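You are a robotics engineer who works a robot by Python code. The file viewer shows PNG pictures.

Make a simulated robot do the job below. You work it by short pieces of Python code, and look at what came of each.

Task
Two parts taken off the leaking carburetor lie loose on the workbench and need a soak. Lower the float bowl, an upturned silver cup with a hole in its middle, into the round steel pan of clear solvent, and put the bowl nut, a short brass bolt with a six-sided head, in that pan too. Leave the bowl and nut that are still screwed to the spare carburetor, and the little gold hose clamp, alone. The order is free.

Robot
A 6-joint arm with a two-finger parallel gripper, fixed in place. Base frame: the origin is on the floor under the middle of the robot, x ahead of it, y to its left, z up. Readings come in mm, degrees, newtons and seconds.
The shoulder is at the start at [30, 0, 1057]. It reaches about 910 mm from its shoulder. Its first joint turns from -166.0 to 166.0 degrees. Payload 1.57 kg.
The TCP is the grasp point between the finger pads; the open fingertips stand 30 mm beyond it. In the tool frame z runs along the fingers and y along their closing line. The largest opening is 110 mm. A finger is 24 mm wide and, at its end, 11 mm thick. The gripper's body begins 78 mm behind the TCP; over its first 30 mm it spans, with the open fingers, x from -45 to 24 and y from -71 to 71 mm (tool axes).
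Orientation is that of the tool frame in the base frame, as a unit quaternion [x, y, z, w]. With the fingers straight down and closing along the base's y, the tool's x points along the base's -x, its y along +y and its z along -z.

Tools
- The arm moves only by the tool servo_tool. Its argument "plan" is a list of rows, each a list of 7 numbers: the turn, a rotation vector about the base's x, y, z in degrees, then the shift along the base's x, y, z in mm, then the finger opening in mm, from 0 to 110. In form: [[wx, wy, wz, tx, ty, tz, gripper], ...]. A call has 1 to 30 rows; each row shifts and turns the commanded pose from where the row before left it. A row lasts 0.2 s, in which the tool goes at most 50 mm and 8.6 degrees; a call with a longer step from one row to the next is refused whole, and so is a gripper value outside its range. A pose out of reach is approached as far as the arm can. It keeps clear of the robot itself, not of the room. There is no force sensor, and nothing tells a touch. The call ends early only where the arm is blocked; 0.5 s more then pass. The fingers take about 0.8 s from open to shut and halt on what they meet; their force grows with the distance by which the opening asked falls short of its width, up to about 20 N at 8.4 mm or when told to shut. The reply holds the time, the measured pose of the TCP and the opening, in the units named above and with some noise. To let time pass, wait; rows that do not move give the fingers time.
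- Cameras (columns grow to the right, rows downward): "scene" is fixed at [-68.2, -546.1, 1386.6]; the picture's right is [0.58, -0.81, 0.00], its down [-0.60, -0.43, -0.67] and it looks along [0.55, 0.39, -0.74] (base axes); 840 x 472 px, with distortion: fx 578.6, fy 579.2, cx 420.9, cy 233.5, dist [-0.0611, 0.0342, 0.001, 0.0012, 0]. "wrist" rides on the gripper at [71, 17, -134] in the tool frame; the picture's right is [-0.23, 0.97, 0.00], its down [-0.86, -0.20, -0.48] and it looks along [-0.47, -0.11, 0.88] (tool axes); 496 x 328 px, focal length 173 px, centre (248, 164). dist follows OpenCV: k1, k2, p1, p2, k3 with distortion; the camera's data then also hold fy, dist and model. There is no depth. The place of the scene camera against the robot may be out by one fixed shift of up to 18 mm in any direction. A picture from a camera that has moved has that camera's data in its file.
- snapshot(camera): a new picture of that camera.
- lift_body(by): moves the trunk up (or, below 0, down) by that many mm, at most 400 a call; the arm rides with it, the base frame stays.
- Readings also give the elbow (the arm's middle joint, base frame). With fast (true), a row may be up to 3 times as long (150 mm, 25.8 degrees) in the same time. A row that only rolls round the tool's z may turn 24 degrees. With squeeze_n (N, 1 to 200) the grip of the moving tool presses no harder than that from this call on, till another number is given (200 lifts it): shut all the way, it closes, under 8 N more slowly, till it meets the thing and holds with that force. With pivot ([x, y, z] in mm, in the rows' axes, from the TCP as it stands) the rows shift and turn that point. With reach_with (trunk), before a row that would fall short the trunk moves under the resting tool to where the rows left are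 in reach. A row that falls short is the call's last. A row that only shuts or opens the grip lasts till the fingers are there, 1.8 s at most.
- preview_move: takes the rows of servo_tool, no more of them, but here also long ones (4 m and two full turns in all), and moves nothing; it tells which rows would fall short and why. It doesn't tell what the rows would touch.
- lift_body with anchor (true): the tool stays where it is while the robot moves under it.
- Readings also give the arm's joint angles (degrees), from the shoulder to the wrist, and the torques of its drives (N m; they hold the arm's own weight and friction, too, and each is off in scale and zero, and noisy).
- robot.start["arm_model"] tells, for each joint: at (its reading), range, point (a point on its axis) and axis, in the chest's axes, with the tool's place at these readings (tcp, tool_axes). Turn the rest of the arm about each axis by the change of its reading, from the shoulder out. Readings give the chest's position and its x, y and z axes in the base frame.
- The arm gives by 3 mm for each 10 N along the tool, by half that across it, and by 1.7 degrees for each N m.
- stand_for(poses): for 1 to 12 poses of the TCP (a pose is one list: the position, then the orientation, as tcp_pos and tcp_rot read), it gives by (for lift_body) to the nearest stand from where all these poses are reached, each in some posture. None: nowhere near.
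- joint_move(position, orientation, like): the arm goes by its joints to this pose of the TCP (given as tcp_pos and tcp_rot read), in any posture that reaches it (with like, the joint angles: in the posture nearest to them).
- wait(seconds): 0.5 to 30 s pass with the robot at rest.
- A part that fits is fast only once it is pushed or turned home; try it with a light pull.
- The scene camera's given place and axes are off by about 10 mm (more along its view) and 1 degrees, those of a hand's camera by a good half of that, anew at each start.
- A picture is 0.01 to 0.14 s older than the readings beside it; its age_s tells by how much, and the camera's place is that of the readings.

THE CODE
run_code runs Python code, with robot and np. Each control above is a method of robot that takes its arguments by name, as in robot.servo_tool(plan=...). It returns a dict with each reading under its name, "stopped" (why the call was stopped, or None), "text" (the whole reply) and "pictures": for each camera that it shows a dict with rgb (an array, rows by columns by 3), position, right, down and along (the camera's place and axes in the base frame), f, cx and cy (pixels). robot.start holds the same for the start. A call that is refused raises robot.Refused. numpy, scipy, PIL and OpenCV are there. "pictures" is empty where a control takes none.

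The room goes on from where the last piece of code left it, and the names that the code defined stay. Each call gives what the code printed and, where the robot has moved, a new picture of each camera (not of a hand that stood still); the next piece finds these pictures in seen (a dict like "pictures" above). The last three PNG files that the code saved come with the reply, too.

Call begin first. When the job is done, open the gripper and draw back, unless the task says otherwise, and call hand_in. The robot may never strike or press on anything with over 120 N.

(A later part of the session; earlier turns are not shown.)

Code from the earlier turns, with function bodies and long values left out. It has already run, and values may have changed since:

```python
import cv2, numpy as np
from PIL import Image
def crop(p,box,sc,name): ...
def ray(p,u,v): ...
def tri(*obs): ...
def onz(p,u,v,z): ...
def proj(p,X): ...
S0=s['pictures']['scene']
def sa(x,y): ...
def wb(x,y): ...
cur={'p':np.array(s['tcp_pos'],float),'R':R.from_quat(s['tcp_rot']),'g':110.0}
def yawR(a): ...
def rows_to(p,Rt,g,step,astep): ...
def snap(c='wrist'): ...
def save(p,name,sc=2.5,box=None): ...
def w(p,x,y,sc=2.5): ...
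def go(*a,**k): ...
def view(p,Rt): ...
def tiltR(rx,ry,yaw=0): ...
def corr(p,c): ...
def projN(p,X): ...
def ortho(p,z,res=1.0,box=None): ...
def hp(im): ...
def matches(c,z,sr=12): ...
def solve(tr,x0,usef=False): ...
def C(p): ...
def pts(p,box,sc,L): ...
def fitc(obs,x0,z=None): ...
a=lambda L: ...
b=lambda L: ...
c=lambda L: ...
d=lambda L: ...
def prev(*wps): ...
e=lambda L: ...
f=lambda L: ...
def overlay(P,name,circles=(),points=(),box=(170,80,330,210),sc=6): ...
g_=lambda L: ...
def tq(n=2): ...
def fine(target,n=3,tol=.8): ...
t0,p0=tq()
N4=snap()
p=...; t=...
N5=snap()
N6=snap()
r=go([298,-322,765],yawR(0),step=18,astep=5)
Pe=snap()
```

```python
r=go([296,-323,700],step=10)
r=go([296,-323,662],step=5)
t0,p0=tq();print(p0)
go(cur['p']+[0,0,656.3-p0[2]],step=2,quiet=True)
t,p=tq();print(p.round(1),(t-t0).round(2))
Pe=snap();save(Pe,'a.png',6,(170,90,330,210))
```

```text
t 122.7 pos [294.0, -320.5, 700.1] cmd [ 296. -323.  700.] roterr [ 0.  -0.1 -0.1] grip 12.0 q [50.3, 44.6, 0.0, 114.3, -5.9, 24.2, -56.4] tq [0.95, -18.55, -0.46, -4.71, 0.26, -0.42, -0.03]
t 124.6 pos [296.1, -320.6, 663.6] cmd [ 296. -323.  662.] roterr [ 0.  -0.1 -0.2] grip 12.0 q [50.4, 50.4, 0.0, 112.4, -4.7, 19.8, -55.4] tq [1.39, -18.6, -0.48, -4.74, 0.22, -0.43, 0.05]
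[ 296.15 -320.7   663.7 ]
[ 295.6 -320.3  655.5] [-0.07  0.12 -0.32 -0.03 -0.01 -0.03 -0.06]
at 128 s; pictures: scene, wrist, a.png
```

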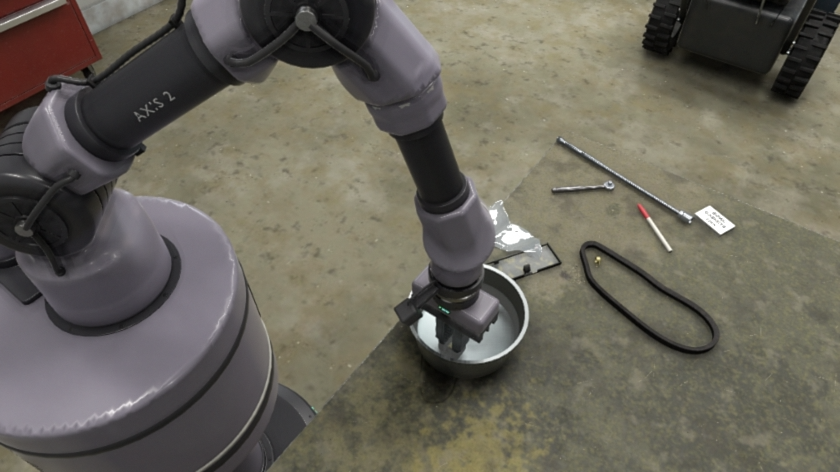

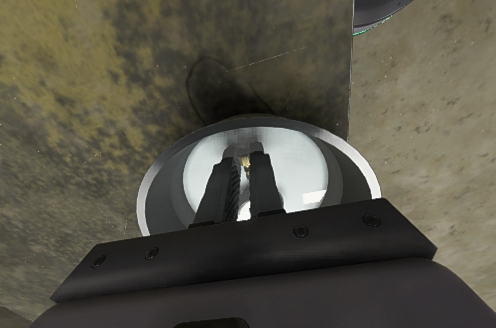

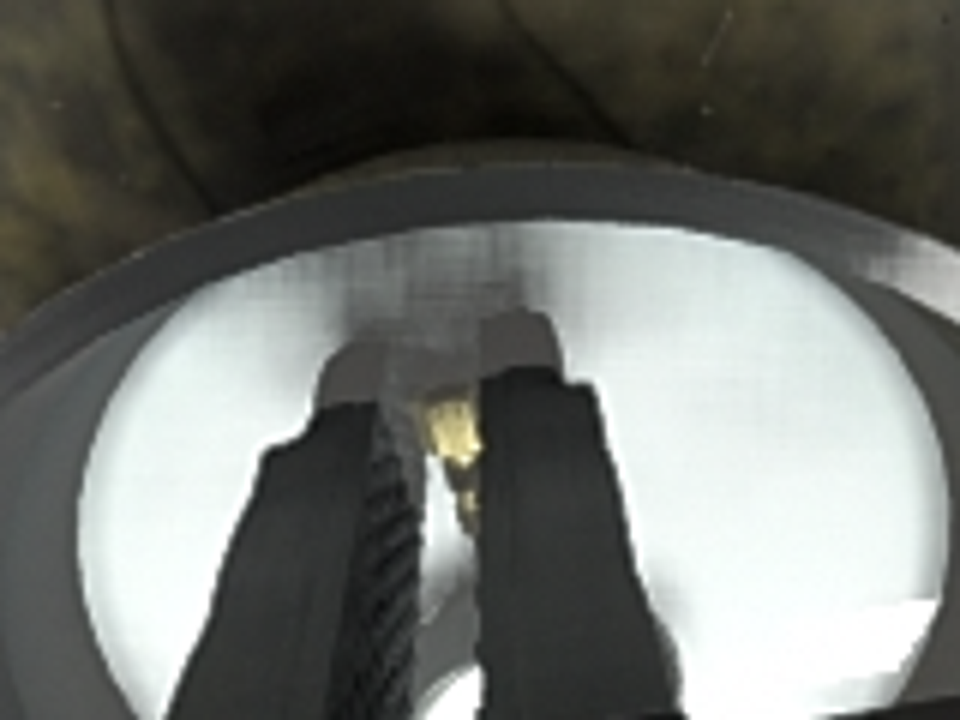

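```python
r=go(g=26);robot.wait(seconds=.6)
r=go([296,-323,700],step=6)
r=go([296,-323,750],step=12)
robot.wait(seconds=3)
r=go([370,-322,775],g=110,step=15)
robot.wait(seconds=1)
Pf=snap();overlay(Pf,'a.png',[(336,-320,89,689)],box=(130,0,370,220),sc=4)
```

```text
t 128.5 pos [295.6, -320.3, 655.5] cmd [ 296.  -323.   654.6] roterr [ 0.  -0.2 -0.1] grip 26.4 q [50.4, 51.4, 0.0, 112.2, -4.4, 18.9, -55.2] tq [1.24, -18.89, -0.28, -4.42, 0.21, -0.37, 0.0]
t 131.1 pos [295.2, -320.2, 701.6] cmd [ 296. -323.  700.] roterr [-0.1 -0.2 -0.2] grip 26.4 q [50.4, 44.5, 0.0, 114.4, -5.9, 24.2, -56.5] tq [1.36, -17.52, -0.3, -5.27, 0.13, -0.28, -0.08]
t 132.5 pos [297.3, -319.9, 749.5] cmd [ 296. -323.  750.] roterr [-0.1 -0.2 -0.1] grip 26.4 q [50.2, 37.2, 0.0, 115.4, -7.8, 31.5, -58.2] tq [1.13, -16.89, -0.59, -5.75, 0.09, -0.27, -0.06]
t 137.1 pos [368.6, -320.5, 776.1] cmd [ 370. -322.  775.] roterr [-0.1  0.3 -0.3] grip 109.3 q [43.2, 39.5, 0.0, 103.3, -11.6, 43.5, -54.0] tq [1.54, -18.95, -0.51, -6.29, 0.22, -0.39, -0.06]
at 138 s; pictures: scene, wrist, a.png
```

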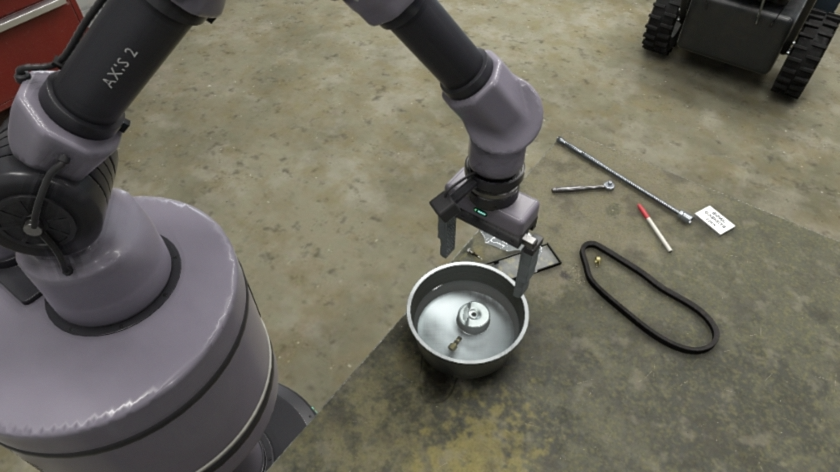

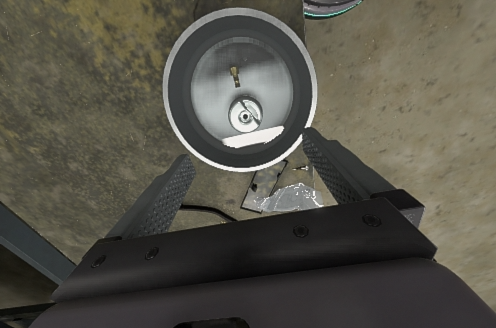

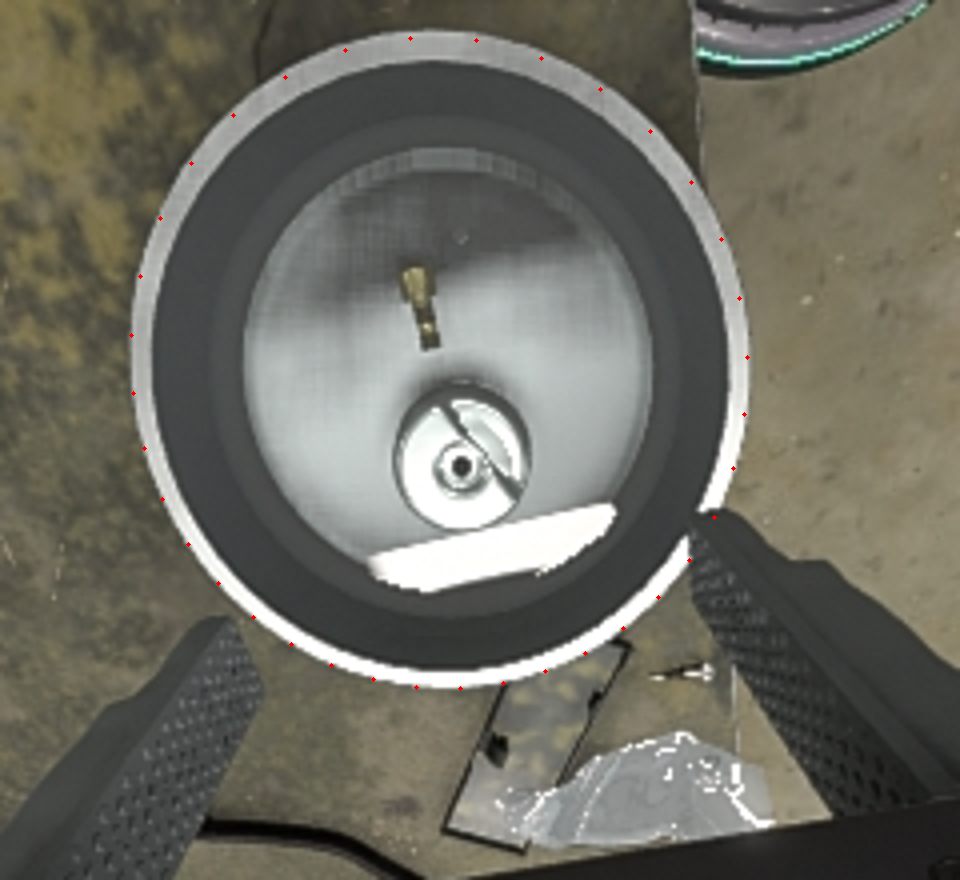

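```python
go([400,-300,880]);go([517,-163,930])
robot.wait(seconds=3)
Se=snap('scene')
Image.fromarray(np.hstack([S0['rgb'][120:440,390:750],Se['rgb'][120:440,390:750]])).resize((1800,800),Image.BICUBIC).save('a.png')
```

```text
t 139.4 pos [400.2, -296.1, 880.6] cmd [ 400. -300.  880.] roterr [-0.1  0.1 -0.1] grip 109.3 q [38.6, 29.5, 0.0, 98.1, -16.8, 61.3, -54.8] tq [1.26, -17.61, -0.32, -7.91, 0.26, -0.3, -0.05]
t 141.2 pos [515.9, -159.5, 930.8] cmd [ 517. -163.  930.] roterr [-0.1  0.  -0.2] grip 109.3 q [18.1, 31.5, 0.0, 84.7, -21.2, 75.1, -38.8] tq [1.22, -19.36, -0.4, -8.13, 0.17, -0.39, -0.06]
at 144 s; pictures: scene, wrist, a.png
```

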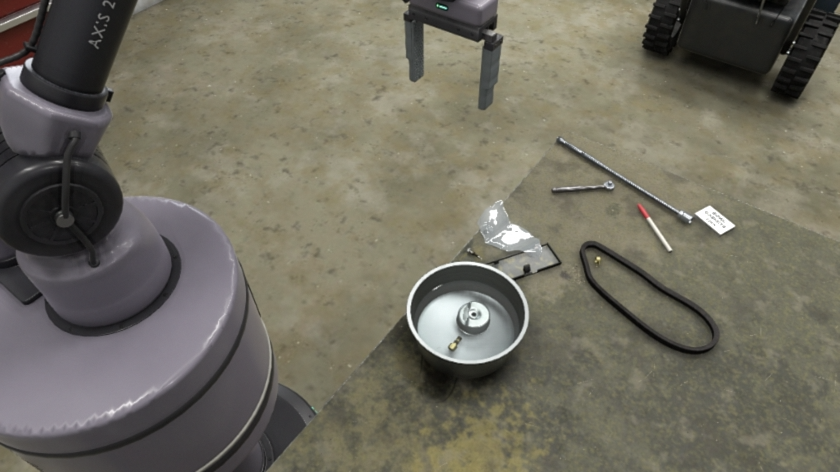

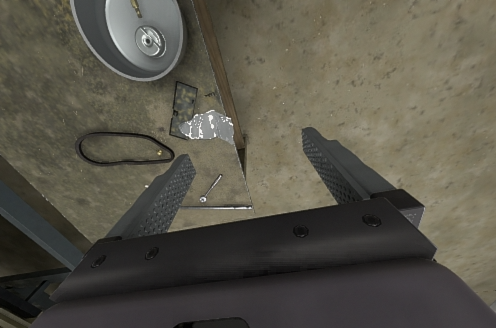

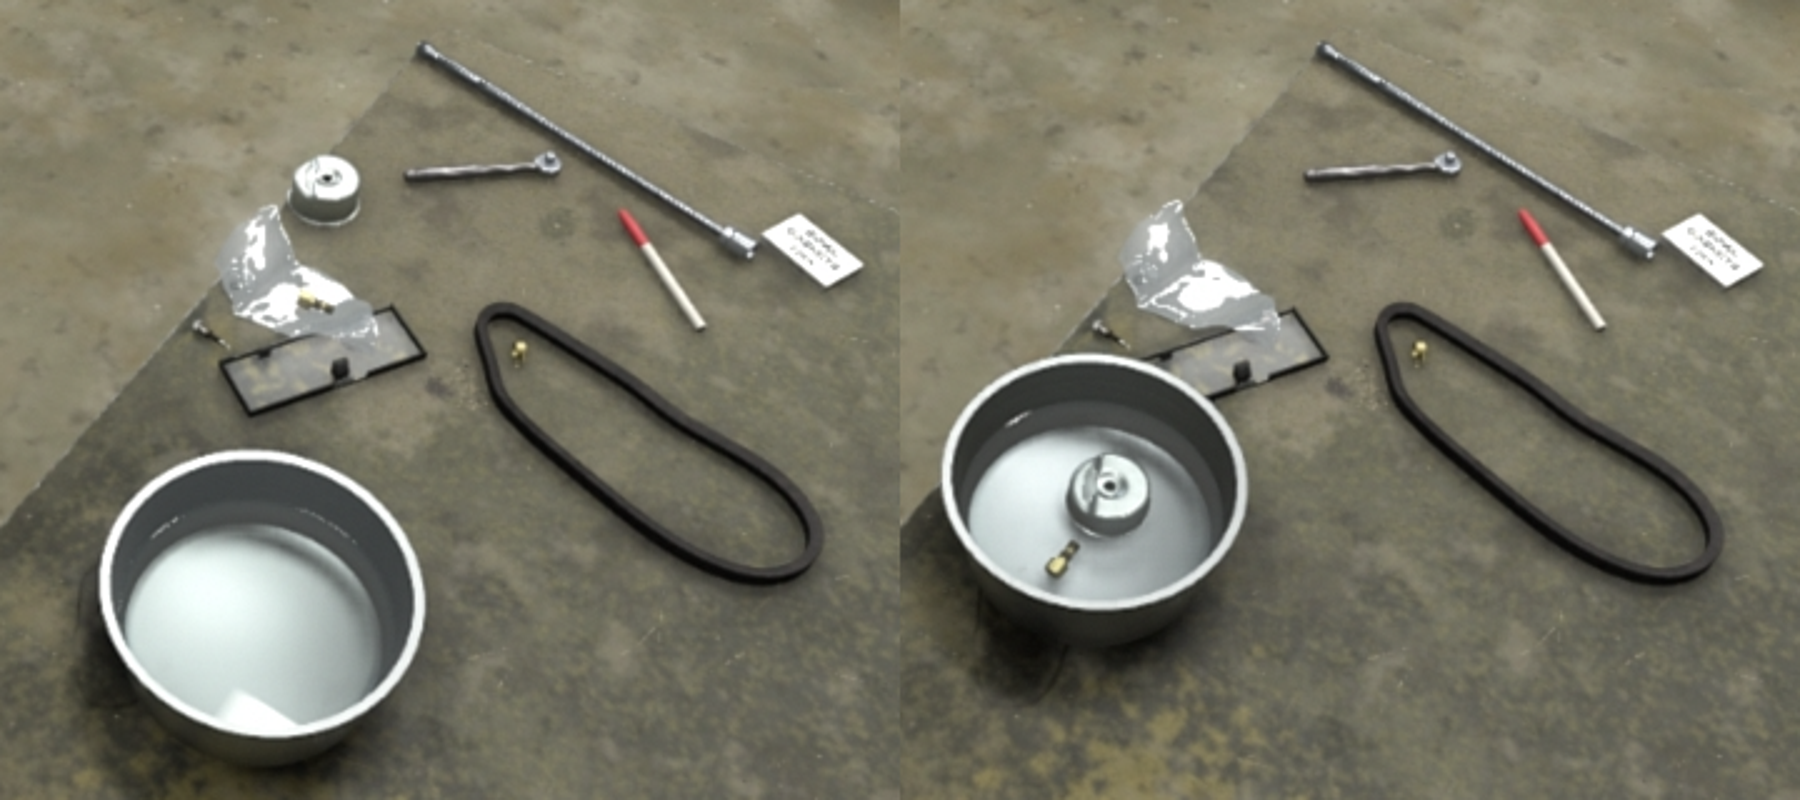

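Request:
hand_in()

```text
Handed in.
```

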